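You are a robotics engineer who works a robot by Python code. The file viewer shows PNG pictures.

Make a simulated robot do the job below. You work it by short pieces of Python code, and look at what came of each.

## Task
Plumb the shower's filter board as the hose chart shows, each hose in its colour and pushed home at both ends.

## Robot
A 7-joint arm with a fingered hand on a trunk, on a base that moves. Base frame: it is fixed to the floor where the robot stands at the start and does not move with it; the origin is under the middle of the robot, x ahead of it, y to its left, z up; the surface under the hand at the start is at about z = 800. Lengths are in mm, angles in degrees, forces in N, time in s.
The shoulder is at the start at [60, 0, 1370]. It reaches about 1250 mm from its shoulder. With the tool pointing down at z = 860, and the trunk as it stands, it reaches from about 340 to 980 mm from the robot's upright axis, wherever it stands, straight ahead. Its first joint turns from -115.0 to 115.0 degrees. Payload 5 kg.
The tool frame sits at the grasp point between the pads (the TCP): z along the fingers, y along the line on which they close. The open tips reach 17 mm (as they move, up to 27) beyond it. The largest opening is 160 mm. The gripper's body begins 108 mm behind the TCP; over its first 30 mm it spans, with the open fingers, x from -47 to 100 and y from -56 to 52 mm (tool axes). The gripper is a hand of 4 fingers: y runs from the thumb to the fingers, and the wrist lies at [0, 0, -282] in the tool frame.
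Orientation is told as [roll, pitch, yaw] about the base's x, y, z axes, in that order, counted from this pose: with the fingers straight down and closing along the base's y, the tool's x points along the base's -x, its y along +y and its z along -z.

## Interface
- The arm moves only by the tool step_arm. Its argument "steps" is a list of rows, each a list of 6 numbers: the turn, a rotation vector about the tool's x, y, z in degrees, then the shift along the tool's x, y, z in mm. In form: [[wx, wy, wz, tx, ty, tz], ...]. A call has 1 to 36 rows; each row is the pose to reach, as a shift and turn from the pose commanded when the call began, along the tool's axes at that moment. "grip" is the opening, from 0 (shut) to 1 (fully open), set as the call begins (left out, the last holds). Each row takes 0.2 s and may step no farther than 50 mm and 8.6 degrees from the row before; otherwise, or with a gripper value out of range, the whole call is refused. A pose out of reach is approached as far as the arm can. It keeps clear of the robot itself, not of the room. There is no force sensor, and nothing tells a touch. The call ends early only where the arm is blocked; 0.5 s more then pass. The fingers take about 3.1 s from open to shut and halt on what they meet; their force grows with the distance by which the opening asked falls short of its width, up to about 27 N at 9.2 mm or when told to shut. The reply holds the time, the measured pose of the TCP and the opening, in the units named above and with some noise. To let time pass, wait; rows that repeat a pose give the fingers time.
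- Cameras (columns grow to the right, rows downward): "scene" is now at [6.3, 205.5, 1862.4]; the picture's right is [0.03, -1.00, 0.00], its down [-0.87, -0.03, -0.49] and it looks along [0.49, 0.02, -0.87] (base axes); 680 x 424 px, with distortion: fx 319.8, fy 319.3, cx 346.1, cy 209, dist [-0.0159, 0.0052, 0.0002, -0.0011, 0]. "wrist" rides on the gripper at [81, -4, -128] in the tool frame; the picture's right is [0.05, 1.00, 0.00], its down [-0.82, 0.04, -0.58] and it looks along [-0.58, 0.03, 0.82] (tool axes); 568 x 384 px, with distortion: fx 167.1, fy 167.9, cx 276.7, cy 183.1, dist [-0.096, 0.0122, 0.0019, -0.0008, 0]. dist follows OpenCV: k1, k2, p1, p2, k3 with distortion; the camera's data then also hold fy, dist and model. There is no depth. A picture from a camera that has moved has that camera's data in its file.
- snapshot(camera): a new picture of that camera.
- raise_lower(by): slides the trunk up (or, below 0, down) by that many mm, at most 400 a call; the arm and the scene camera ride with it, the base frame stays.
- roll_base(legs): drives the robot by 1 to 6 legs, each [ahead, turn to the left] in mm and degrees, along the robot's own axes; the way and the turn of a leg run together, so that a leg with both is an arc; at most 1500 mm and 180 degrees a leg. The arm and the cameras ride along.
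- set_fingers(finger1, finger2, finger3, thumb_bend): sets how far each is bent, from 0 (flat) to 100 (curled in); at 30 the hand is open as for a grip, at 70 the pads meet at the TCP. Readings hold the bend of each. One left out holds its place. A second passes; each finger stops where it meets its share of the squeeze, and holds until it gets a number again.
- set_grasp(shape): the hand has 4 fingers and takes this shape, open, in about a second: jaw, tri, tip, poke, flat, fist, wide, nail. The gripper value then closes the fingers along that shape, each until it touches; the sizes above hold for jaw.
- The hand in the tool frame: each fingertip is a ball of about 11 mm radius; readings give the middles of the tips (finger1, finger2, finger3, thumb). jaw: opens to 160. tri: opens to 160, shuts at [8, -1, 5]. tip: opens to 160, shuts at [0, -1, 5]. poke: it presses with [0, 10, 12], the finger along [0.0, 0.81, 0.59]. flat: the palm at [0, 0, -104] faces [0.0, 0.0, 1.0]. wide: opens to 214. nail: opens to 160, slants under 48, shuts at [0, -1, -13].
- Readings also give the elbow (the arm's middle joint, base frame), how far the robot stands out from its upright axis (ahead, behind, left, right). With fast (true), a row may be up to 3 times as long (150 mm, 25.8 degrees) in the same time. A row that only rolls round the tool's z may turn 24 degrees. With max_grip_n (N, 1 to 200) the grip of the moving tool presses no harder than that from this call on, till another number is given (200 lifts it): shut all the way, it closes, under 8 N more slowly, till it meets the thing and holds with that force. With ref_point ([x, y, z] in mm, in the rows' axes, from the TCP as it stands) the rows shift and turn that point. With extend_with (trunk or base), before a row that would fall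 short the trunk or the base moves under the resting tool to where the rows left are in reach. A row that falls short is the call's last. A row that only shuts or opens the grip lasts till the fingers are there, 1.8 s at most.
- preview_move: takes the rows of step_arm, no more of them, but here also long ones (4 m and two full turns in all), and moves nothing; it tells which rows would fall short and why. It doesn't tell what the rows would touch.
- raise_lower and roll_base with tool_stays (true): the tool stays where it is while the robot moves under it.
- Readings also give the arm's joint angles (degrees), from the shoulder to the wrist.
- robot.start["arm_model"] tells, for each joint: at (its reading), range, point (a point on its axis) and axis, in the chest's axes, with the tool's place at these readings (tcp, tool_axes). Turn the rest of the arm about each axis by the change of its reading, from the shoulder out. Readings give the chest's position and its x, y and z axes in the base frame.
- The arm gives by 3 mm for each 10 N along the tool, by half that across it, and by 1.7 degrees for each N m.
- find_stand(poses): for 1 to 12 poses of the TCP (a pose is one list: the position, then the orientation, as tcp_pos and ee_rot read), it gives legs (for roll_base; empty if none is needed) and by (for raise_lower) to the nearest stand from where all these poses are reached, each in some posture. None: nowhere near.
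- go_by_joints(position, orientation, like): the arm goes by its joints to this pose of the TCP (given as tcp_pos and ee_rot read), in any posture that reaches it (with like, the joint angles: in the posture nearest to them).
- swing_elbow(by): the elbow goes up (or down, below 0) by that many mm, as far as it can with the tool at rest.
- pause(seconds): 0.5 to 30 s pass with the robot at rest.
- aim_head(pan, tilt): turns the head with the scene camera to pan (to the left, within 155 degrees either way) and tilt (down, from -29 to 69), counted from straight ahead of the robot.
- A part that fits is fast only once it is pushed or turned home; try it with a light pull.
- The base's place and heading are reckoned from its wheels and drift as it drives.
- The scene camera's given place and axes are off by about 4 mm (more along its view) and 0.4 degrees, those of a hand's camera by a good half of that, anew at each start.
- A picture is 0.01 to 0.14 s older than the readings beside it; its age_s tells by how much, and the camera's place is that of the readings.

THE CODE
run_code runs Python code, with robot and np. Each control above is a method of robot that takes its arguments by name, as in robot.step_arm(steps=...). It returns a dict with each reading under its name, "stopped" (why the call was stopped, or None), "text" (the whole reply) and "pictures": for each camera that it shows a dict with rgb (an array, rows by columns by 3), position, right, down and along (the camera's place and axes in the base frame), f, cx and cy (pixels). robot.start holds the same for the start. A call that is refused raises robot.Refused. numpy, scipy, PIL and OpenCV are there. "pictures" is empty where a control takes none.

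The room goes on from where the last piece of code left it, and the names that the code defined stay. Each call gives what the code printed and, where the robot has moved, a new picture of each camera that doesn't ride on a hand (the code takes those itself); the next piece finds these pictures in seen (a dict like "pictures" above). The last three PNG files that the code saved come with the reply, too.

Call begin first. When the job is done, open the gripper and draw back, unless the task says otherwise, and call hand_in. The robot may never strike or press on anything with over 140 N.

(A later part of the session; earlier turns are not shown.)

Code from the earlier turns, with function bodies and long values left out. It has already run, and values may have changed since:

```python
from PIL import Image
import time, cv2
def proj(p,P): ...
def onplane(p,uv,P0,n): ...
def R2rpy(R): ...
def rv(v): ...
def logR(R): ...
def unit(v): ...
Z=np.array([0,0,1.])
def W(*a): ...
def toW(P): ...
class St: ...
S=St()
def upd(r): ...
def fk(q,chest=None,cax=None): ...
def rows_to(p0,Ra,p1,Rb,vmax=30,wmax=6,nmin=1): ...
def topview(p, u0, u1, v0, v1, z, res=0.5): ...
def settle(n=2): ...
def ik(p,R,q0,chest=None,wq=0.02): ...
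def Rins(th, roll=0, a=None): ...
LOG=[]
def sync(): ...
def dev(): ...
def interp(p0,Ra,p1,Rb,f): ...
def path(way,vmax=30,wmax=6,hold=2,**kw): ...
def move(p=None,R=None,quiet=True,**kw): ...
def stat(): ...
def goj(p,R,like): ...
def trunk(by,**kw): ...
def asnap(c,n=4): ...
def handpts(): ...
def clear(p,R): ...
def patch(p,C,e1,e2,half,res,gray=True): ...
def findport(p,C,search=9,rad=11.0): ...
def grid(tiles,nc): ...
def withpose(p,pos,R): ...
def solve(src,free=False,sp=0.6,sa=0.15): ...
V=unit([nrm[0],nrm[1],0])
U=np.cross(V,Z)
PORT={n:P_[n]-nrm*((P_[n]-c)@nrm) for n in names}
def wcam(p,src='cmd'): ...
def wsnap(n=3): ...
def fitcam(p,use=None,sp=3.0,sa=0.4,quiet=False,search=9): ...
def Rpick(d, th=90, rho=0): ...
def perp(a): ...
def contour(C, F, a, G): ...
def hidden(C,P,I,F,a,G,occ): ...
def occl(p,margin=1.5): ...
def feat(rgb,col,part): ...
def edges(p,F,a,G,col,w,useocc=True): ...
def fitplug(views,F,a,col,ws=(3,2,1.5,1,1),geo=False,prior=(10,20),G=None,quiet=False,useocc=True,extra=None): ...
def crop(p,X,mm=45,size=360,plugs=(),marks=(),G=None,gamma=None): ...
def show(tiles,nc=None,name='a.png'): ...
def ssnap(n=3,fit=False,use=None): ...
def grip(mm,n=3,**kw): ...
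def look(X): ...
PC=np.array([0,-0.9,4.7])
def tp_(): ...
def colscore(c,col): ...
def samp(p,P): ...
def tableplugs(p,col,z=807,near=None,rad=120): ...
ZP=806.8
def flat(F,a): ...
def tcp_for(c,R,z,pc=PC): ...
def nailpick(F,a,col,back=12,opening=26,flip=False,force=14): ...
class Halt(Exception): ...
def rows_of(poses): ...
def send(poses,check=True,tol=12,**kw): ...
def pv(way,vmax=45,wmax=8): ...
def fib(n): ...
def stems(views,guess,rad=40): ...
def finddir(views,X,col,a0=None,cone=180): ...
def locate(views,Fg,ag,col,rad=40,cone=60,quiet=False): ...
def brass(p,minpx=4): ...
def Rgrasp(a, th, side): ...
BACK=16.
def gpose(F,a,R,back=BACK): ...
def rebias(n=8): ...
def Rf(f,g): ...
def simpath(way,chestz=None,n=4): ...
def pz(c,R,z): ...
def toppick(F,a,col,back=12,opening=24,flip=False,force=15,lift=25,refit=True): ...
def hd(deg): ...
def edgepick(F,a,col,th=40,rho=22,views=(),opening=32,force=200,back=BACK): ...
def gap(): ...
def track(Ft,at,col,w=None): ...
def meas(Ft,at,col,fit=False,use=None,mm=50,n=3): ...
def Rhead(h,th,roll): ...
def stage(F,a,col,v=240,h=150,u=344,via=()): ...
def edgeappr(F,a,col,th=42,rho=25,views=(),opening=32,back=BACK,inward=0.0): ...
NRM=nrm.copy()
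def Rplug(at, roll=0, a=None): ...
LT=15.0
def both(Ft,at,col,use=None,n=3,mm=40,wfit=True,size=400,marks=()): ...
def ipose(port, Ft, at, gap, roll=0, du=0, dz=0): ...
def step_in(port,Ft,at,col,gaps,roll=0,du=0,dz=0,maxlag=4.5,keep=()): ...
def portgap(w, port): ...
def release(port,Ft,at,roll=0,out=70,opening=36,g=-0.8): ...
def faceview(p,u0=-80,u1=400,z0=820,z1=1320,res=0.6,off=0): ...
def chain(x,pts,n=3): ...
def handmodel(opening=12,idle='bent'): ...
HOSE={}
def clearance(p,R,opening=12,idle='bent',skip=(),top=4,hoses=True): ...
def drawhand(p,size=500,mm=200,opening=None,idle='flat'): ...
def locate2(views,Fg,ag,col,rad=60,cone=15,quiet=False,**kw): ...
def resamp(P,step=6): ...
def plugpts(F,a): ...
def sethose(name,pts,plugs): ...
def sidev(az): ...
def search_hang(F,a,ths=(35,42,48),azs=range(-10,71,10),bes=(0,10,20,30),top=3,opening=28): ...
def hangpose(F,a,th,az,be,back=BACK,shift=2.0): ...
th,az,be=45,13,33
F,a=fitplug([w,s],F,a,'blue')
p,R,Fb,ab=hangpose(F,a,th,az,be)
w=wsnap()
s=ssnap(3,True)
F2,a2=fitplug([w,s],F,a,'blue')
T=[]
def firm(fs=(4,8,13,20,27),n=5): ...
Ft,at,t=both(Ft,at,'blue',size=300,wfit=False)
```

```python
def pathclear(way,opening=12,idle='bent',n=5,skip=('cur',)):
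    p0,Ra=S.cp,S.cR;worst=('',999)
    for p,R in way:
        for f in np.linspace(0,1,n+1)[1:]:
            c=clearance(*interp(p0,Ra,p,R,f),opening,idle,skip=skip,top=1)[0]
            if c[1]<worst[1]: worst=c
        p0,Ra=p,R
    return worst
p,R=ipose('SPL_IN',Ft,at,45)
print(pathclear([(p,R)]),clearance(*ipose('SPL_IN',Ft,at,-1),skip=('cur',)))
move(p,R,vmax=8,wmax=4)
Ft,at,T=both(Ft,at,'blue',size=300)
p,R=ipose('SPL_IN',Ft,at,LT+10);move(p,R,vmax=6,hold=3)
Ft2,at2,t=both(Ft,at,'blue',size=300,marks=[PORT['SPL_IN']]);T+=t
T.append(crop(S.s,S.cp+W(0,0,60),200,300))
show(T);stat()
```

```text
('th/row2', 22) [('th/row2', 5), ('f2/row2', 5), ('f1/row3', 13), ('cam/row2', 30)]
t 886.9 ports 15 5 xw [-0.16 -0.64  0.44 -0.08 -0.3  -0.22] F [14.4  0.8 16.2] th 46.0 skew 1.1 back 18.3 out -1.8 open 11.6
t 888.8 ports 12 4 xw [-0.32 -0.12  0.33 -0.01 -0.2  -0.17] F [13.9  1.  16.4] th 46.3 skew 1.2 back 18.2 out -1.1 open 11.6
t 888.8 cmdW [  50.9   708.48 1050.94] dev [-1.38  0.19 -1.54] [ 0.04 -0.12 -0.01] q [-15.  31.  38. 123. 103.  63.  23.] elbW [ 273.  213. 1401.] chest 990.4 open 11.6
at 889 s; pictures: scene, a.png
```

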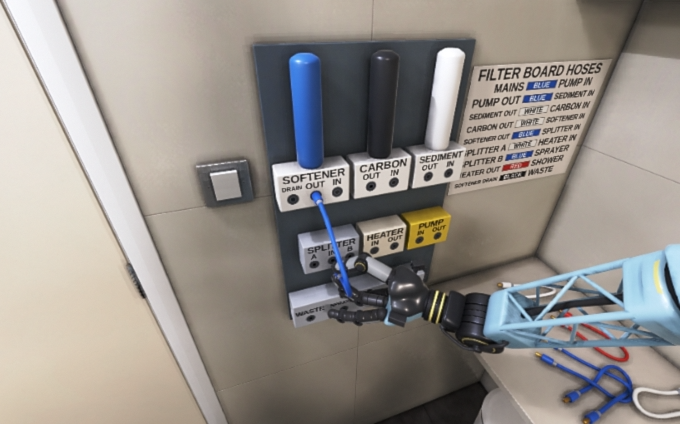

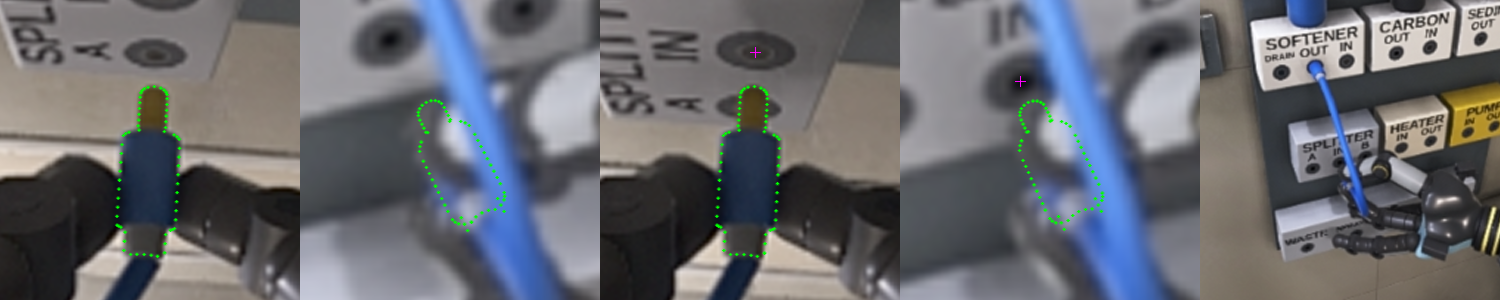

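```python
def insert(port,Ft,at,col,roll=0,offs=((0,0),(2,0),(-2,0),(3.7,0),(-3.7,0)),final=-7.0):
    side=rv(-NRM*roll)@U;up=np.cross(side,NRM)
    def go(g,o,hold=2,v=3):
        p,R=ipose(port,Ft,at,g,roll);move(p+o[0]*side+o[1]*up,R,vmax=v,hold=hold)
        if S.open<9: raise Halt('grip lost')
        return -dev()[0]@NRM
    T=[];cr=lambda: crop(wsnap(2),S.cp+S.cR@Ft,25,260,gamma=0.6)
    for o in offs:
        base=np.mean([go(19,o),go(17,o)])
        l=[go(13,o)-base,go(11,o)-base]
        if l[1]<2.2: l.append(go(9,o)-base)
        print('try',o,np.round(l,1))
        if len(l)==3 and l[2]<2.5: break
        T.append(cr());go(19,o)
    else:
        show(T);raise Halt('not in')
    T.append(cr());l=[]
    for g in (5,2,0,-2,-4,-5.5,final): 
        l.append(go(g,o)-base)
        if l[-1]>7.5: break
    T.append(cr());print('lag',np.round(l,1),'rot',toW(dev()[1]),'open',S.open)
    go(-1,o);l=go(2,o)-base;T.append(cr());print('pull lag',round(l,1))
    go(-0.8,o)
    return T
def letgo(roll=0,out=70,opening=36,d=None):
    p,R=S.cp.copy(),S.cR.copy()
    side=rv(-NRM*roll)@U;d=unit(side*0.8-NRM*0.6) if d is None else d
    send([(p,R)]*3+[(p-NRM*2,R),(p-NRM*5+d*2,R)]+[(p-NRM*5+d*k,R) for k in np.arange(8,out+1,8)]+[(p-NRM*5+d*out,R)]*2,grip=opening/160)
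Ft=np.array([13.9,1.0,16.8]);at=unit(at+at2)
T=insert('SPL_IN',Ft,at,'blue');show(T)
```

```text
try (0, 0) [ 0.6 -0.6 -0. ]
lag [0.6 1.3 3.3 3.  2.9 4.1 6.1] rot [-0.01 -0.12  0.13] open 12.3
pull lag -2.2
at 901 s; pictures: scene, a.png
```

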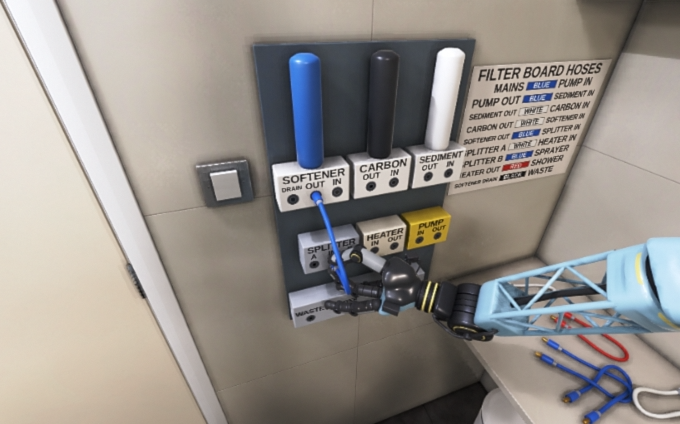

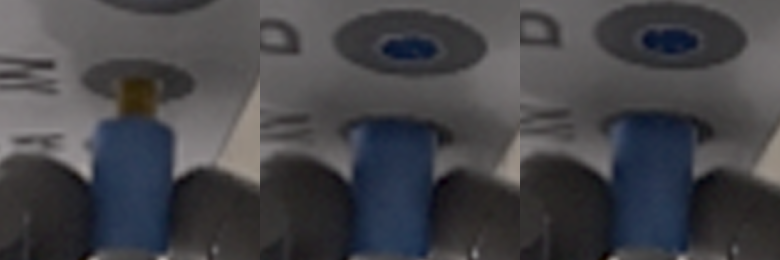

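```python
letgo()
move(W(200,660,1130),Rins(45,0),vmax=15);grip(100,6)
w=wsnap();s=ssnap(3,True)
show([crop(s,W(30,700,1110),170,500),crop(w,W(30,660,1120),170,500,gamma=0.7)]);stat()
```

```text
fitcam 16 rms 0.089 [-0.96 -0.24 -0.09  0.    0.06  0.03]
t 910.1 cmdW [ 200.  660. 1130.] dev [-0.72  1.08  0.6 ] [-0.   -0.   -0.14] q [ -2.  24.  35. 117.  89.  73.  42.] elbW [ 261.  137. 1430.] chest 989.7 open 97.8
at 910 s; pictures: scene, a.png
```

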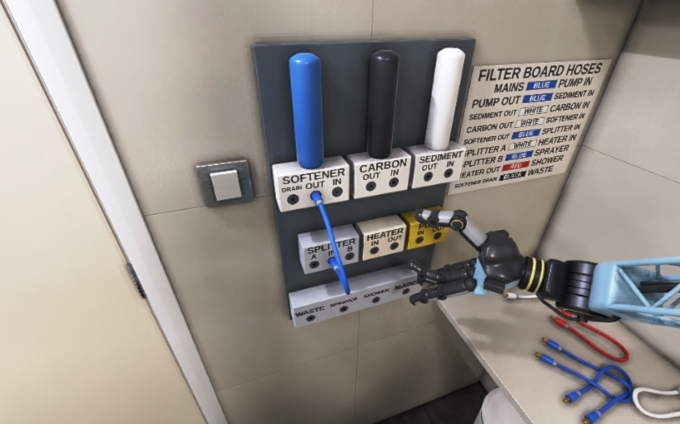

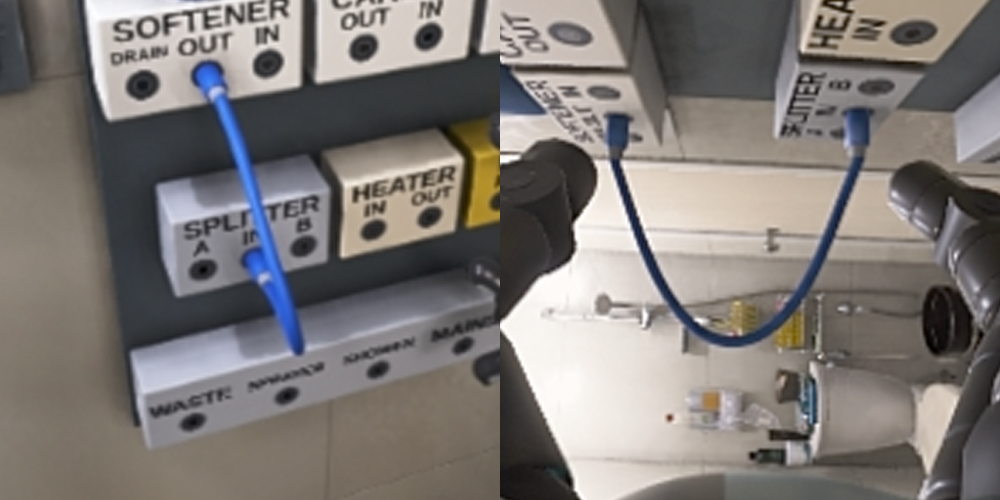

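```python
def trace(p,X0,mm,size,px,P0,n,off=(0,0)):
    u0=proj(p,X0);k=size/(2*mm*p['f']/((X0-p['position'])@p['along']))
    return onplane(p,(np.array(px,float)-off-size/2)/k+u0,P0,n)
def uhose(name,pa,pb,out=165,droop=8):
    A,B=PORT[pa],PORT[pb];m=(A+B)/2;h=(B-A)/2
    prof=[(1,32),(0.9,0.42*out),(0.68,0.72*out),(0.38,0.93*out),(0,out)]
    pts=[m-h*f-V*o-Z*droop*(o/out)**2 for f,o in prof]+[m+h*f-V*o-Z*droop*(o/out)**2 for f,o in prof[-2::-1]]
    sethose(name,pts,[(A,V),(B,V)])
HOSE.pop('cur');uhose('blue1','SOF_OUT','SPL_IN')
P=trace(w,W(30,660,1120),170,500,[(620,180),(645,260),(690,325),(735,342),(790,310),(835,225),(855,165)],W(35,0,0),U,(500,0));print(toW(P).round())
def totable(u,v,z,R,like=(-5,10,0,115,0,55,-60)):
    q,e,el,wr=ik(W(u,v,z),R,np.array(like,float))
    if e>1: raise Halt('ik %s'%q)
    goj(W(u,v,z),R,q);LOG.clear()
move(W(330,520,1130),Rins(45,40),vmax=25)
totable(470,150,1000,Rpick(-U))
grip(120,1)
move(W(590,-110,900),Rpick(hd(200),98));stat();print(clearance(S.cp,S.cR,120,'flat'))
w=wsnap()
L=[fitplug([w],F,a,'blue',extra=flat) for F,a,sc in tableplugs(w,'blue',near=W(620,-140,807),rad=70)]
Image.fromarray(topview(w,350,790,-260,60,805,0.7)).save('a.png')
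```

```text
[[  35.  703. 1211.]
 [  35.  650. 1190.]
 [  35.  609. 1158.]
 [  35.  599. 1128.]
 [  35.  621. 1092.]
 [  35.  679. 1063.]
 [  35.  722. 1049.]]
t 920.8 cmdW [ 590. -110.  900.] dev [-0.15 -0.63  0.3 ] [ 0.   -0.   -0.14] q [  25.   13.  -14.  121.   12.   40. -136.] elbW [ 208.   -1. 1464.] chest 989.7 open 119.1
[('th/counter', 83), ('f2/counter', 83), ('palm/bar', 88), ('f1/counter', 98)]
plug F [ 617.76 -130.35  806.87] a [-0.842, -0.538, 0.043] [(68, 0.12)] sd [0.22 0.09 0.32 0.36 1.07]
plug F [ 639.75 -164.73  806.8 ] a [-0.866, -0.497, 0.054] [(68, 0.07)] sd [0.22 0.12 0.3  0.43 1.31]
at 921 s; pictures: scene, a.png
```

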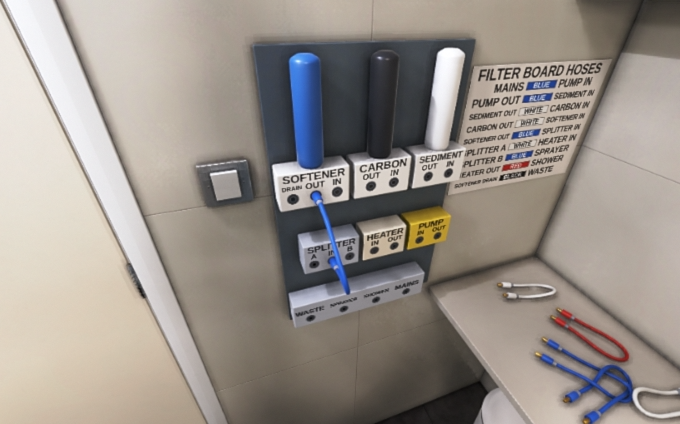

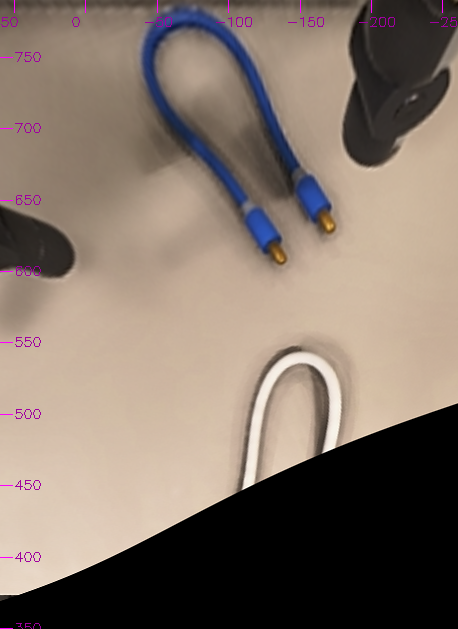

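```python
def toppick(F,a,col,back=12,opening=23,flip=False,fs=(4,8,12),lift=28,th=90,refit=True):
    if S.r['shape']!='tip': upd(robot.set_grasp(shape='tip'))
    sg=-1 if flip else 1
    def pose(F,a,z):
        a=unit([a[0],a[1],0]);R=Rpick(a*sg,th);c=F-back*a
        return np.r_[c[:2],z]-R@PC,R
    if refit:
        grip(70,1,max_grip_n=200);move(*pose(F,a,850),wmax=7);grip(70,2)
        w=wsnap(2);F,a=fitplug([w],F,a,col,extra=flat if col!='white' else flatw,ws=(5,3,2,1,1))
    grip(opening,1);move(*pose(F,a,840));grip(opening,4)
    move(*pose(F,a,823),vmax=12,hold=1);move(*pose(F,a,813.3),vmax=4)
    d=dev()[0];print('dev',toW(d))
    if d[2]>3.5:
        move(S.cp+Z*30,None);raise Halt('landed on something')
    firm(fs,4)
    Ft,at=S.cR.T@(F-S.cp-Z*0.6),S.cR.T@a
    move(S.cp+Z*lift,None,vmax=6)
    o=track(Ft,at,col)
    if S.open<6: raise Halt('missed')
    return o
def flatw(F,a): return np.array([(F[2]-ZP-0.5)/1.0,np.degrees(a[2])/5])
def drag(pts,th=90,z=846,flip=False):
    for u,v,h in pts:
        move(W(u,v,z),Rpick(hd(h)*(-1 if flip else 1),th),vmax=12,wmax=2.5,hold=0)
        if S.open<6: raise Halt('lost while dragging at %s'%((u,v,h),))
def setedge(Ft,at,col,u=339,v=250,h=150,th=90,flip=False):
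    R=Rpick(hd(h)*(-1 if flip else 1),th)
    move(W(u,v,836),R,vmax=8,wmax=3);move(W(u,v,820),None,vmax=4)
    Ft,at,t=track(Ft,at,col)
    F=S.cp+S.cR@Ft;a=S.cR@at
    grip(44,4,max_grip_n=200)
    move(S.cp+Z*40,None,vmax=10)
    w1=wsnap()
    if flip: path([(W(u+50,v-10,900),None),(W(u+50,v-10,900),Rpick(hd(h-90)))],wmax=8)
    move(W(u+25,v-10,865),Rpick(hd(h),65),wmax=7)
    w2=wsnap();look(W(360,v,807));s=ssnap()
    S.v3=[w1,w2,s]
    try: F,a=locate([w1,w2,s],F,a,col,cone=100)
    finally: show([crop(p,F,50,300,[(F,a)],gamma=0.8) for p in (w2,s)]+[crop(s,W(440,v,807),200,300)])
    return F,a,w2
L.sort(key=lambda x:x[0]@V);F,a=L[0]
print(clearance(F-12*a+Z*12,Rpick(a,98),24,'both'))
Ft,at,t=toppick(F,a,'blue',th=98)
drag([(625,-155,190),(585,-110,155),(530,-20,135)],th=98,z=848)
drag([(460,100,135),(380,225,148)])
F,a,w2=setedge(Ft,at,'blue')
```

```text
[('f1/counter', -1), ('th/counter', 1), ('f2/counter', 1), ('f3/counter', 4)]
plug F [ 638.39 -164.05  806.88] a [-0.863, -0.502, 0.055] [(68, 0.09)] sd [0.19 0.06 0.33 0.33 0.87]
dev [ 0.03 -0.34  1.35]
open [8.7, 9.0, 9.0]
t 936.5 F [13.6 -1.4  9.3] th 102.2 skew -0.0 tip [275.1 142.7] rear [273.1 178.8] gap 10.4
t 956.6 F [11.7 -0.6 23. ] th 100.7 skew 3.3 tip [276.9 139. ] rear [272.4 173.9] gap -1.2
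plug F [327.4  257.09 801.37] a [-0.811, 0.584, -0.027] [(67, 0.2), (59, 0.4), (67, 0.22)] sd [0.1  0.1  0.35 0.47 1.05]
at 964 s; pictures: scene, a.png
```

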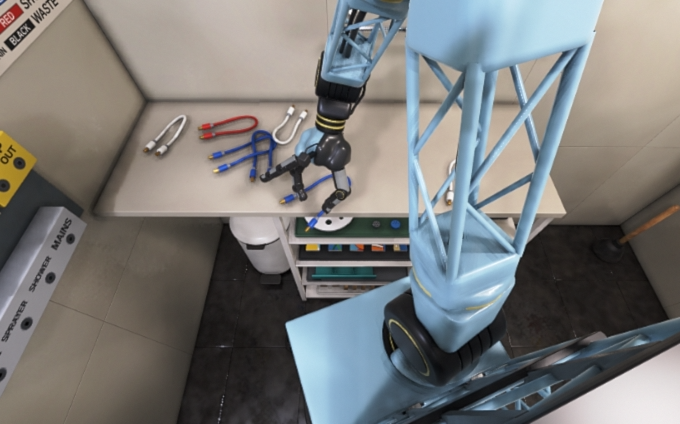

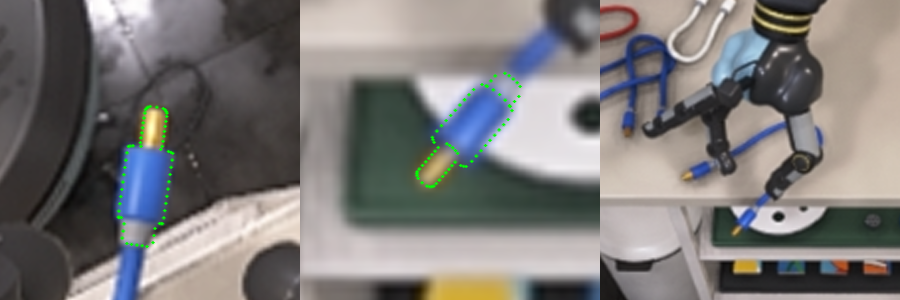

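```python
def chk():
    if S.open<9: raise Halt('grip lost/weak %s'%S.open)
def takeup(F,a,col,w2,th=40,rho=25):
    Ft,at=edgeappr(F,a,col,th=th,rho=rho,views=[w2])
    t0=crop(wsnap(2),S.cp+S.cR@PC,45,300,[(S.cp+S.cR@Ft,S.cR@at)],[S.cp+S.cR@PC],gamma=0.7)
    firm((4,8,13,20,27),5)
    Ft,at,t,s=meas(Ft,at,col,n=2)
    show([t0]+t);return Ft,at
Ft,at=takeup(F,a,'blue',w2)
way=[(W(345,250,835),S.cR),(W(420,235,860),Rhead(125,42,95)),(W(440,260,910),Rhead(95,42,60)),(W(420,350,1010),Rhead(85,42,15)),(W(370,420,1120),Rhead(85,42,0)),(W(260,520,1150),Rhead(90,42,0))]
simpath(way);print(pathclear(way))
```

```text
plug F [328.15 255.66 800.23] a [-0.794, 0.582, -0.179] [(59, 0.25), (48, 0.27), (61, 0.25)] sd [0.1  0.13 0.3  0.44 0.74]
dev [-0.38 -0.23  0.7 ] [-0.21  0.06  0.18]
open [11.5, 10.6, 10.0, 9.3, 9.3]
t 977.5 F [ 8.2  0.3 18.4] th 41.5 skew -0.7 back 15.7 out 2.9 tip [276.3 143.4] rear [275.2 187.4] gap 9.4
[345. 250. 835.] [   2.   18.  -11.  142.   55.   58. -106.] 0.0 elb [ 244.   76. 1451.] wr [ 447.   79. 1035.]
[420. 235. 860.] [  6.  22. -12. 131.  51.  67. -73.] 0.0 elb [ 276.   69. 1437.] wr [ 527.   54. 1048.]
[440. 260. 910.] [  5.  21. -13. 127.  54.  75. -24.] 0.0 elb [ 270.   71. 1440.] wr [ 552.   60. 1073.]
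[ 420.  350. 1010.] [ -0.  26. -12. 122.  66.  99.  16.] 0.0 elb [ 296.  106. 1421.] wr [ 583.  125. 1059.]
[ 370.  420. 1120.] [ -9.  18. -11. 124.  78. 104.  37.] 0.0 elb [ 228.  109. 1451.] wr [ 540.  195. 1120.]
[ 260.  520. 1150.] [-24.  13. -10. 126.  87.  96.  41.] 0.0 elb [ 168.  124. 1467.] wr [ 448.  311. 1150.]
('f2/counter', 13)
at 978 s; pictures: scene, a.png
```

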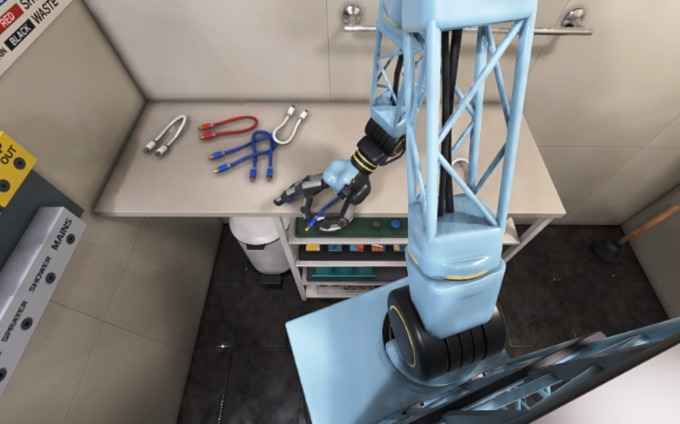

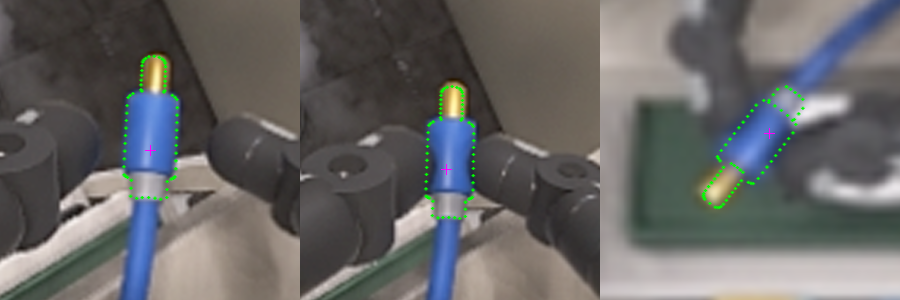

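```python
def outdir(at):  # tool-frame direction in which the plug escapes past the tips
    return -unit(np.cross(np.array([0,1.,0]),at))
def centre(at,first=0.0,good=12.55,maxit=4):
    # light pinch; opening tells |offset|; shift and retry
    o=S.cR@outdir(at);p0=S.cp.copy();hist=[];x=first
    for i in range(maxit):
        move(p0+o*x,None,vmax=3,hold=1)
        grip(0,7,max_grip_n=4);op=S.open;hist.append((round(x,1),op))
        if op>=good: break
        off=np.sqrt(max(17.05**2-((op+21)/2)**2,0)) if op>4 else 7
        grip(27,4,max_grip_n=200)
        cand=[x+off*0.8,x-off*0.8]
        def err(c): return sum((2*np.sqrt(max(17.05**2-(c-xx)**2,100))-21-oo)**2 for xx,oo in hist if oo>4)
        x=cand[0] if len(hist)==1 or err(cand[0])<=err(cand[1]) else cand[1]
    print('centre',hist)
    return hist[-1][1]>=good-0.3
grip(28,5,max_grip_n=200)
ok=centre(at,first=3.5)
if ok:
    firm((8,13,20,27),5)
    Ft=PC+BACK*at
    Ft,at,t,s=meas(Ft,at,'blue',n=2);show(t)
```

```text
centre [(3.5, 11.5), (np.float64(7.6), 10.4), (np.float64(2.3), 10.8), (np.float64(7.2), 9.7)]
at 1001 s; pictures: scene
```

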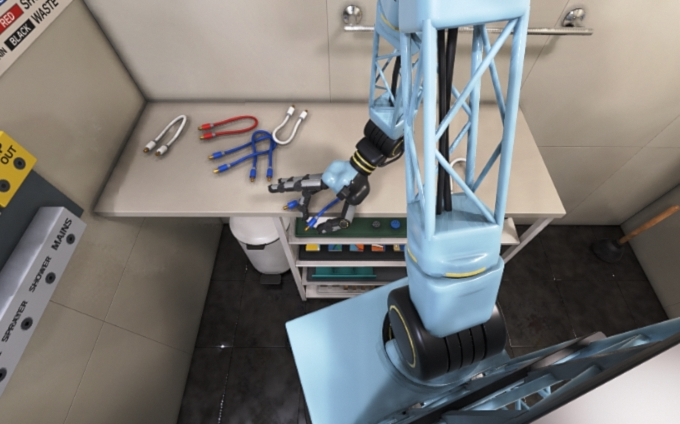

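```python
Fg=S.cp+S.cR@(PC+BACK*at);ag=S.cR@at
w0=wsnap();s0_=ssnap()
T=[crop(w0,Fg-16*ag,45,300,marks=[S.cp+S.cR@PC],gamma=0.7),crop(s0_,Fg-16*ag,45,300,marks=[S.cp+S.cR@PC],gamma=0.7)]
def edgeviews(F,a,col,th=42,rhos=(-25,10,40),dist=42):
    d=unit([a[0],a[1],0]);vs=[]
    for rho in rhos:
        side=np.cos(np.radians(rho))*Z+np.sin(np.radians(rho))*np.cross(Z,d)
        R=Rgrasp(a,th+(12 if rho<0 else 0),side)
        move(gpose(F,a,R)+Z*(dist+(22 if rho<0 else 0)),R,wmax=7,hold=3);vs.append(wsnap())
    return vs
grip(60,2)
move(S.cp+Z*45,None,vmax=8)
vs=edgeviews(Fg,ag,'blue')
F,a=locate(vs,Fg,ag,'blue')
T+=[crop(p,F-8*a,40,300,[(F,a)],gamma=0.7) for p in vs]
show(T);print('last pinch centre vs plug',toW(Fg-F))
```

```text
plug F [330.1  257.21 799.87] a [-0.78, 0.609, -0.143] [(63, 0.36), (61, 0.36), (53, 0.28)] sd [0.09 0.1  0.21 0.45 0.6 ]
last pinch centre vs plug [ 0.42  0.11 -5.8 ]
at 1011 s; pictures: scene, a.png
```

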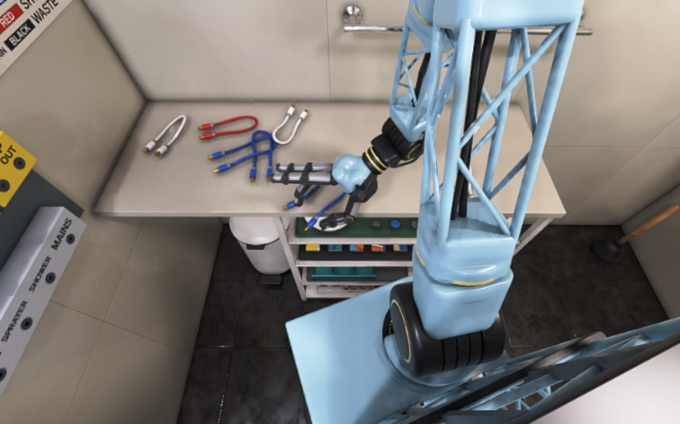

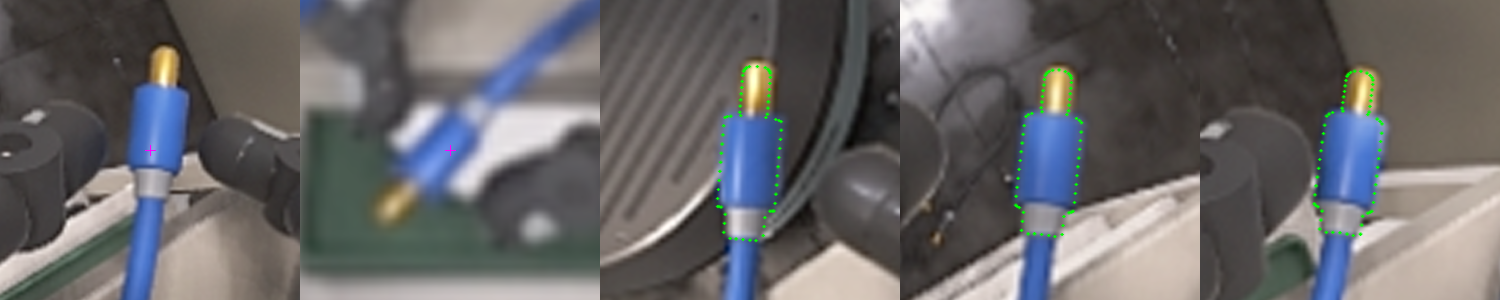

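```python
d=unit([a[0],a[1],0]);side=np.cos(np.radians(25))*Z+np.sin(np.radians(25))*np.cross(Z,d)
R=Rgrasp(a,40,side);tg=gpose(F,a,R)
grip(30,1);move(tg+side*30,R);grip(30,3);move(tg,R,vmax=5,hold=3);print(toW(dev()[0]))
Ft,at=S.cR.T@(F-S.cp),S.cR.T@a
T=[];T2=[]
def pic():
    global Ft,at
    w=wsnap(3);s=ssnap(3);c=S.cp+S.cR@PC
    Fi,ai=fitplug([w],S.cp+S.cR@Ft,S.cR@at,'blue',ws=(2,1,1),prior=(3,8),quiet=True)
    print(tp_()[20:],'tip',proj(w,Fi+14*ai).round(1),'rear',proj(w,Fi-31*ai).round(1))
    T.append(crop(w,c,32,300,marks=[c],gamma=0.6));T2.append(crop(s,c,45,300,marks=[c],gamma=0.6))
pic()
grip(17,3);pic()
grip(0,7,max_grip_n=2);pic()
grip(0,5,max_grip_n=4);pic()
grip(0,5,max_grip_n=8);pic()
show(T+T2,5)
```

```text
[ 0.58 -0.26  0.14]
 [-0.5, 26.8, 5.8] [-30.2, 124.9, -15.3] [0.3, -26.8, 3.7] open 30.7 bend [2.0, 62.0, 1.0, 62.0] tip [275.8 142. ] rear [273.4 185.3]
 [0.1, 19.2, 6.2] [-30.2, 124.9, -15.3] [0.3, -20.9, 4.4] open 16.7 bend [1.0, 66.0, 1.0, 66.0] tip [276.1 142. ] rear [274.1 185.1]
[0.0, 16.6, 6.6] [-30.0, 114.7, -7.0] [0.1, -19.0, 3.8] open 13.8 bend [10.0, 67.0, 10.0, 67.0] tip [277.1 142.1] rear [274.9 185.5]
[0.0, 16.6, 6.6] [-29.4, 107.2, -1.7] [-0.1, -17.6, 4.0] open 13.2 bend [17.0, 67.0, 17.0, 67.0] tip [277.4 142.5] rear [274.4 185.6]
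.0, 16.6, 6.6] [-30.0, 96.1, 3.4] [-0.1, -17.6, 4.0] open 13.3 bend [26.0, 67.0, 26.0, 67.0] tip [277.4 142.4] rear [274.9 185.6]
at 1023 s; pictures: scene, a.png
```

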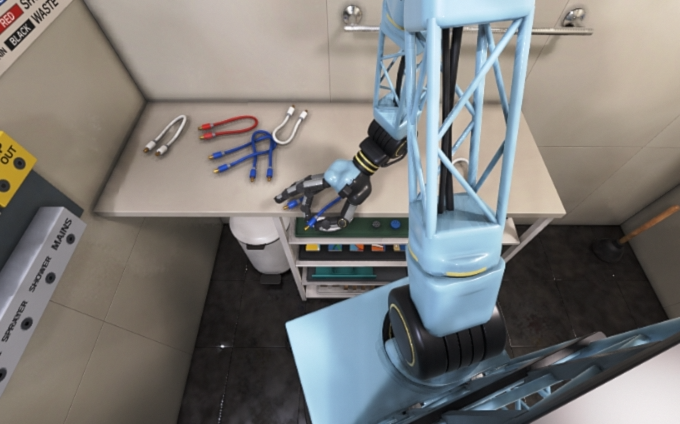

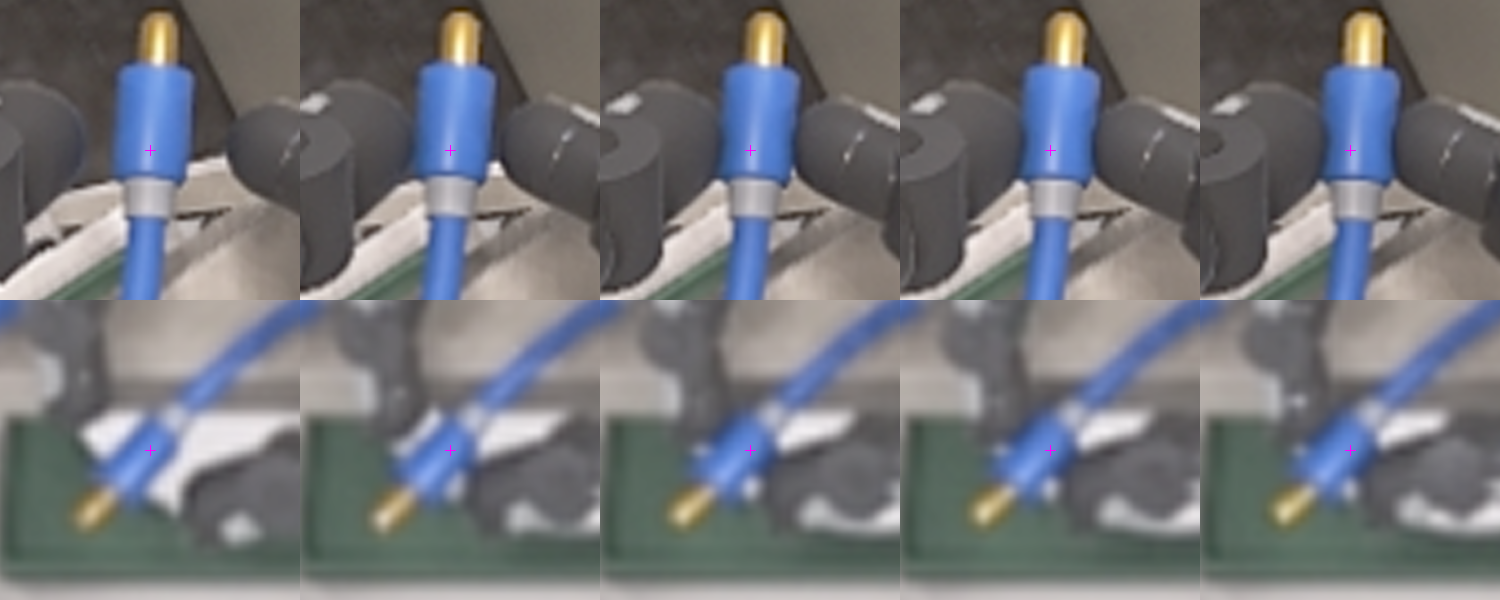

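```python
T=[];T2=[]
for f in (12,16,21,27):
    grip(0,6,max_grip_n=f);pic()
show(T)
```

```text
0.1, 15.2, 5.6] [-30.2, 94.3, 5.0] [-0.1, -17.6, 4.0] open 13.3 bend [27.0, 67.0, 27.0, 67.0] tip [277.6 142.5] rear [274.  185.7]
0.1, 15.2, 5.6] [-30.2, 94.3, 5.0] [-0.2, -17.0, 2.3] open 13.4 bend [27.0, 68.0, 27.0, 67.0] tip [277.2 142.6] rear [274.5 186. ]
.2, 16.2, 4.8] [-30.2, 94.3, 5.0] [-0.2, -17.0, 2.3] open 13.2 bend [27.0, 68.0, 27.0, 67.0] tip [276.6 142.7] rear [275.  186.3]
.2, 16.2, 4.8] [-30.2, 94.3, 5.0] [-0.2, -17.0, 2.3] open 12.6 bend [27.0, 68.0, 27.0, 67.0] tip [276.7 142.5] rear [275.1 186.1]
at 1029 s; pictures: scene, a.png
```

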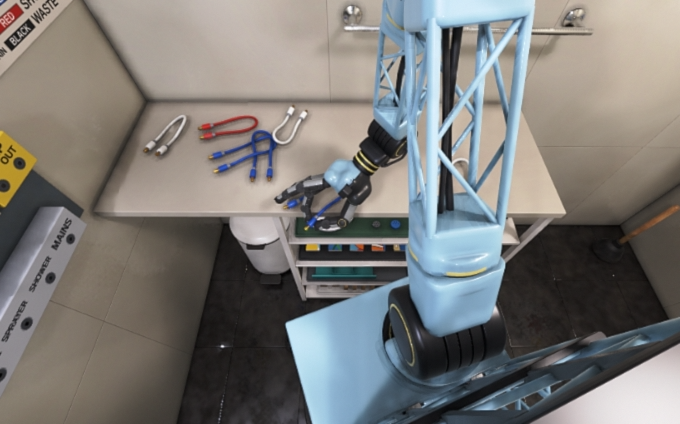

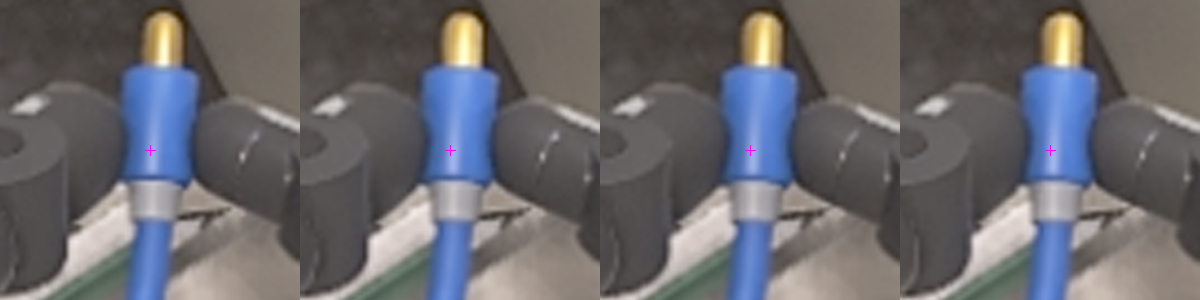

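```python
def liftpath(Ft,at,col,th=42):
    way=[(S.cp+Z*28,S.cR),(W(420,235,860),Rhead(125,th,95)),(W(450,250,915),Rhead(95,th,55)),(W(440,330,1010),Rhead(85,th,15)),(W(420,380,1110),Rhead(82,th,0))]
    T=[]
    for i,(p,R) in enumerate(way):
        move(p,R,vmax=12,wmax=4,hold=0 if i<4 else 2);chk()
        if i in(1,3,4): Ft,at,t=track(Ft,at,col);T.append(t);print(S.open)
    return Ft,at,T
Ft=S.cR.T@(F-S.cp)+np.array([0,1.5,0])
Ft,at,T=liftpath(Ft,at,'blue')
look(S.cp+W(0,-30,-60));Ft,at,t,s=meas(Ft,at,'blue')
show(T+t[1:]+[crop(s,S.cp+W(0,-80,-90),200,300)])
```

```text
t 1032.3 F [11.   0.5 16.1] th 42.5 skew -0.4 tip [276.7 141.6] rear [275.3 186.6] gap 12.3
12.6
t 1039.1 F [11.5  0.  14.4] th 44.6 skew -1.8 tip [275.9 141.5] rear [275.7 187.5] gap 11.5
12.5
t 1042.7 F [10.2  0.1 17.4] th 45.7 skew -2.3 tip [275.8 141.5] rear [275.9 186.7] gap 11.5
12.5
t 1044.8 F [10.6  0.1 16.6] th 46.2 skew -2.4 back 15.8 out 1.3 tip [275.8 141.4] rear [276.  186.9] gap 11.5
at 1045 s; pictures: scene, a.png
```

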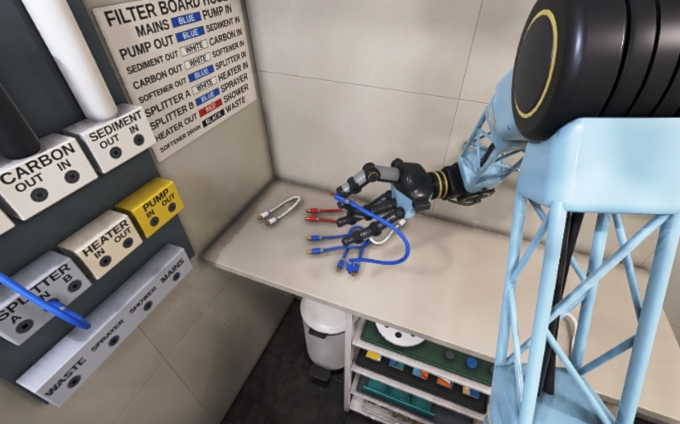

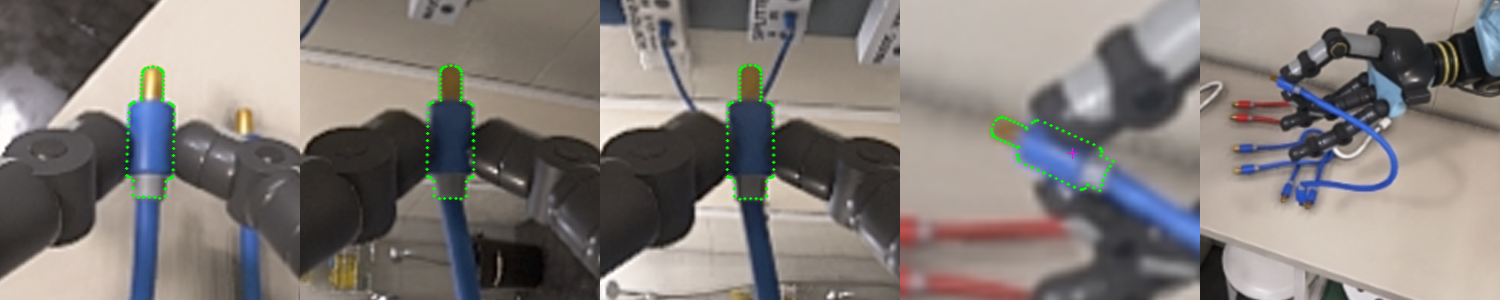

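```python
def measure_at_board(Ft,at,col,pos=(190,570,1160),roll=0):
    path([(W(300,490,pos[2]),Rplug(at,roll)),(W(*pos),Rplug(at,roll))],vmax=18,wmax=3);chk()
    look(W(130,700,1130))
    return both(Ft,at,col,size=300)
def lineup(port,Ft,at,col,roll=0,via=(40,90),skip=()):
    side=rv(-NRM*roll)@U
    p,R=ipose(port,Ft,at,via[1],roll);p2,R2=ipose(port,Ft,at,LT+10,roll)
    way=[(p+side*via[0],R),(ipose(port,Ft,at,50,roll)[0],R),(p2,R2)]
    print('path',pathclear(way,skip=('cur',)+tuple(skip)),'home',clearance(*ipose(port,Ft,at,-1,roll),skip=('cur',)+tuple(skip),top=3))
    move(*way[0],vmax=15,wmax=4,hold=0);path(way[1:],vmax=8,hold=3);chk()
    Ft2,at2,t=both(Ft,at,col,size=300,marks=[PORT[port]])
    return Ft2,at2,t
Ft,at,T=measure_at_board(Ft,at,'blue')
Ft2,at2,t=lineup('SPL_B',Ft,at,'blue');T+=t+[crop(S.s,S.cp+W(0,0,-70),200,300)]
show(T)
```

```text
t 1050.9 ports 16 8 xw [ 0.4   0.27  0.39  0.04 -0.01  0.07] F [10.1  0.5 17.3] th 47.3 skew -2.5 back 15.9 out 2.4 open 12.5
path ('f1/row3', 21) home [('th/row2', 1), ('f2/row2', 3), ('f1/row3', 11)]
t 1057.2 ports 10 4 xw [ 0.26  0.15  0.22  0.01 -0.09 -0.22] F [ 9.1 -0.2 19.6] th 46.6 skew -2.7 back 16.8 out 4.6 open 12.5
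at 1058 s; pictures: scene, a.png
```

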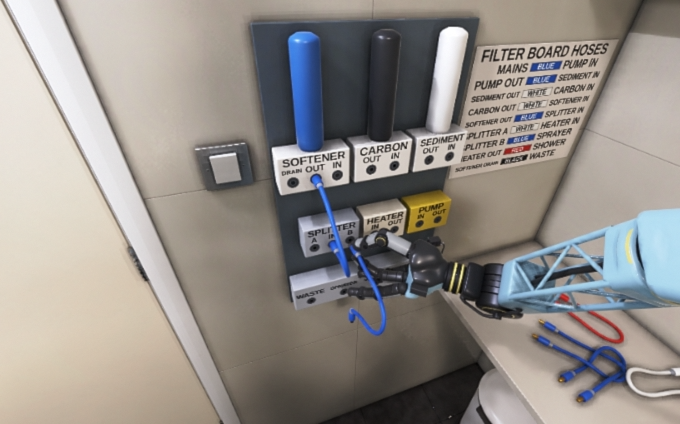

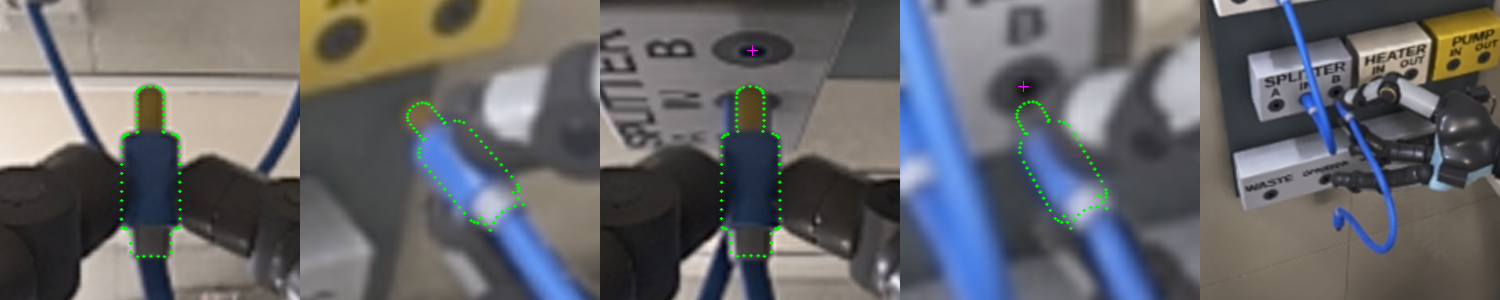

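```python
Ft=0.75*Ft+0.25*Ft2;at=unit(at+at2)
T=insert('SPL_B',Ft,at,'blue');show(T)
```

```text
try (0, 0) [-1.4  0.2  0.4]
lag [1.1 2.7 3.7 2.6 3.1 4.5 5.8] rot [ 0.45 -0.21  0.24] open 13.0
pull lag -2.4
at 1071 s; pictures: scene, a.png
```

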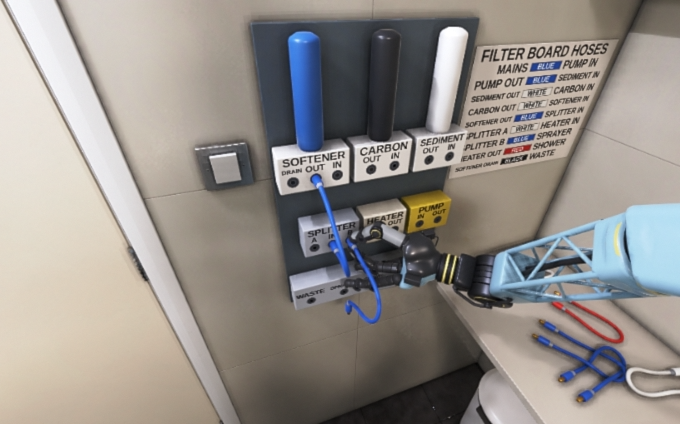

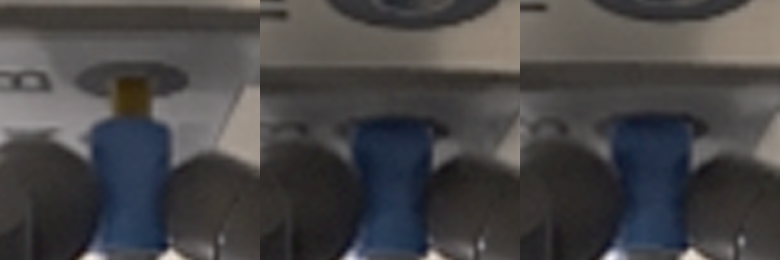

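```python
TEMPL=np.array([(-32,0),(-52,-5),(-120,-18),(-154,-33),(-171,-61),(-151,-94),(-108,-114),(-70,-132),(-52,-146)],float)
def curhose(port,F,a,scale=1.0):
    A=PORT[port];J=F-32*a;t=TEMPL.copy();t[1:]=(t[1:]-t[0])*scale+t[0]
    P=A+t[:,:1]*V+t[:,1:]*Z;s=np.r_[0,np.cumsum(np.linalg.norm(np.diff(P,axis=0),axis=1))];s/=s[-1]
    P=P+(J-P[-1])*(s**1.5)[:,None];sethose('cur',P,[(A,V)])
def drawhoses(im,p,X,mm,size,names_=('cur',)):
    u0=proj(p,X);k=size/(2*mm*p['f']/((X-p['position'])@p['along']))
    for n in names_:
        for q in (proj(p,HOSE[n][0])-u0)*k+size/2: cv2.circle(im,tuple(q.round().astype(int)),1,(255,255,0),-1)
    return im
def seeB(port,col,guess,scale=1.0,vp=None):
    A=PORT[port]
    grip(90,1,max_grip_n=200);move(vp if vp is not None else guess+W(150,-40,25),Rins(45,0),vmax=15);grip(90,3)
    look(guess+W(40,0,100))
    w=wsnap();s=ssnap(3,True);S.w,S.s=w,s
    X=(A+guess)/2-V*40
    try:
        F,a=locate2([w,s],guess,-Z,col,rad=70)
    except Halt:
        show([crop(w,X,190,400,gamma=0.7),crop(s,X,190,400)]);raise
    curhose(port,F,a,scale)
    show([drawhoses(crop(w,X,190,400,[(F,a)],gamma=0.7),w,X,190,400),drawhoses(crop(s,X,170,400),s,X,170,400),crop(s,F-10*a,50,400,[(F,a)])])
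    return F,a
def search_hang(F,a,ths=(40,46),azs=range(0,41,5),bes=(25,33,40),top=5):
    l=[]
    for be in bes:
        for th in ths:
            for az in azs:
                p,R,_,_=hangpose(F,a,th,az,be);c=clearance(p,R,32,'flat',top=3);c2=[x for x in clearance(p,R,12,'bent',top=4) if x[0] not in('th/cur','f2/cur')][:2]
                l.append((min(c[0][1],c2[0][1]+2)+0.2*min(c[1][1],15)-0.08*be,th,az,be,c,c2))
    l.sort(key=lambda x:-x[0])
    for x in l[:top]: print(x[1:])
    return l[0][1:4]
letgo()
F,a=seeB('SPL_B','blue',PORT['SPL_B']+W(0,-52,-178),vp=W(240,660,960))
th,az,be=search_hang(F,a)
```

```text
fitcam 14 rms 0.104 [-0.98 -0.74 -0.37 -0.02  0.03 -0.03]
plug F [ 69.01 700.98 878.4 ] a [0.041, -0.006, -0.999] [(48, 0.12), (33, 0.19)] sd [0.39 0.29 0.25 1.18 1.33]
(46, 5, 33, [('th/row3', 6), ('th/cur', 7), ('f3/cur', 10)], [('f3/cur', 9), ('th/row3', 11)])
(46, 5, 40, [('th/cur', 5), ('th/row3', 11), ('f3/cur', 17)], [('f3/cur', 16), ('th/row3', 17)])
(40, 0, 40, [('th/cur', 5), ('th/row3', 10), ('f3/cur', 13)], [('f3/cur', 13), ('th/row3', 16)])
(46, 10, 40, [('th/cur', 5), ('f3/cur', 10), ('th/row3', 12)], [('f3/cur', 10), ('th/row3', 19)])
(40, 0, 33, [('th/row3', 5), ('th/cur', 7), ('f3/cur', 7)], [('f3/cur', 6), ('th/row3', 10)])
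at 1081 s; pictures: scene, a.png
```

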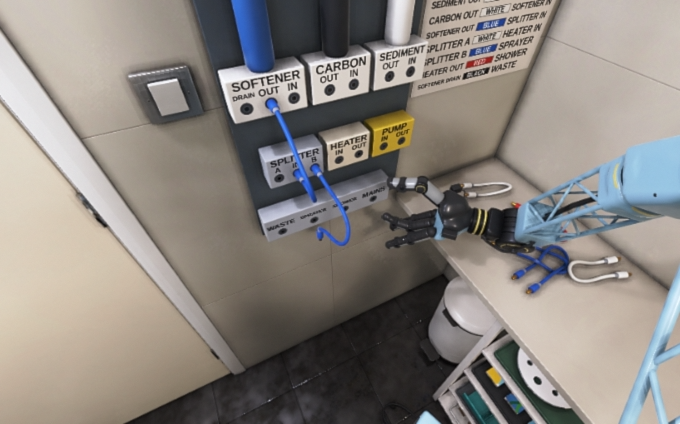

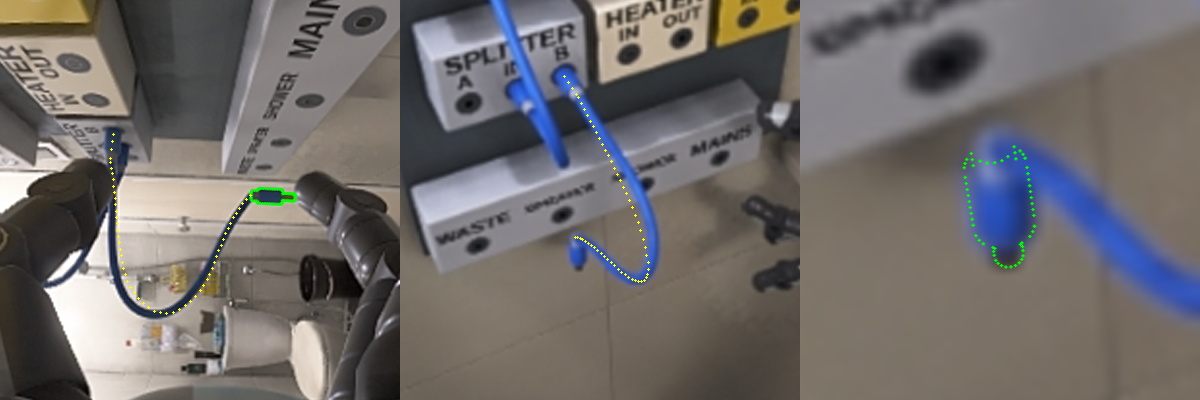

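```python
def vert(F,a): return np.degrees(np.array([a@U,a@V]))/0.7
def gentle(fs=(2,4,8,13,20,27)):
    grip(21,2);grip(17,2);o=[]
    for i,f in enumerate(fs): grip(0,7 if i==0 else 4,max_grip_n=f);o.append(S.open)
    print('open',o)
def grabB(F,a,col,th,az,be,pre=None,close=True):
    p,R,Fb,ab=hangpose(F,a,th,az,be)
    way=[pre or (p+sidev(az)*110-V*15,R),(p+sidev(az)*40,R)]
    print('path',pathclear(way,32,'flat',skip=()))
    grip(32,1,max_grip_n=200)
    move(*way[0],wmax=5,vmax=20,hold=0);move(*way[1],vmax=10,hold=4)
    w=wsnap();s=ssnap(3,True)
    F,a=fitplug([w,s],F,a,col,extra=vert,ws=(4,2.5,1.5,1,1))
    T=[crop(q,F-16*a,50,300,[(F,a)],gamma=0.7) for q in(w,s)]
    p,R,Fb,ab=hangpose(F,a,th,az,be)
    move(p,R,vmax=5,hold=3)
    w=wsnap();F2,a2=fitplug([w],F,a,col,prior=(1.5,5),quiet=True);print('moved',toW(F2-F),'dev',toW(dev()[0]))
    T.append(crop(w,F-16*a,50,300,[(F,a)],[S.cp+S.cR@PC],gamma=0.7))
    if np.linalg.norm(F2-F)>3.5 or not close:
        show(T);raise Halt('plug moved / not closing')
    grip(26,2);gentle()
    at=np.array([np.sin(np.radians(th)),0,np.cos(np.radians(th))]);Ft=PC+17.5*at+np.array([0,1.5,0])
    Ft,at,t=track(Ft,at,col)
    show(T+[t]);return Ft,at
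Ft,at=grabB(F,a,'blue',46,6,36)
```

```text
path ('th/row3', 12)
fitcam 13 rms 0.099 [-0.76 -0.8  -0.38 -0.03  0.02 -0.03]
plug F [ 67.82 698.85 877.88] a [0.006, 0.001, -1.0] [(55, 0.13), (32, 0.3)] sd [0.28 0.19 0.13 0.55 0.64]
moved [1.21 0.07 0.96] dev [ 0.19  0.59 -0.3 ]
open [10.1, 10.8, 10.8, 10.7, 10.8, 10.8]
t 1101.6 F [13.6  2.9 13.3] th 42.6 skew 13.0 tip [282.7 140.8] rear [270.2 185.1] gap 10.6
at 1102 s; pictures: scene, a.png
```

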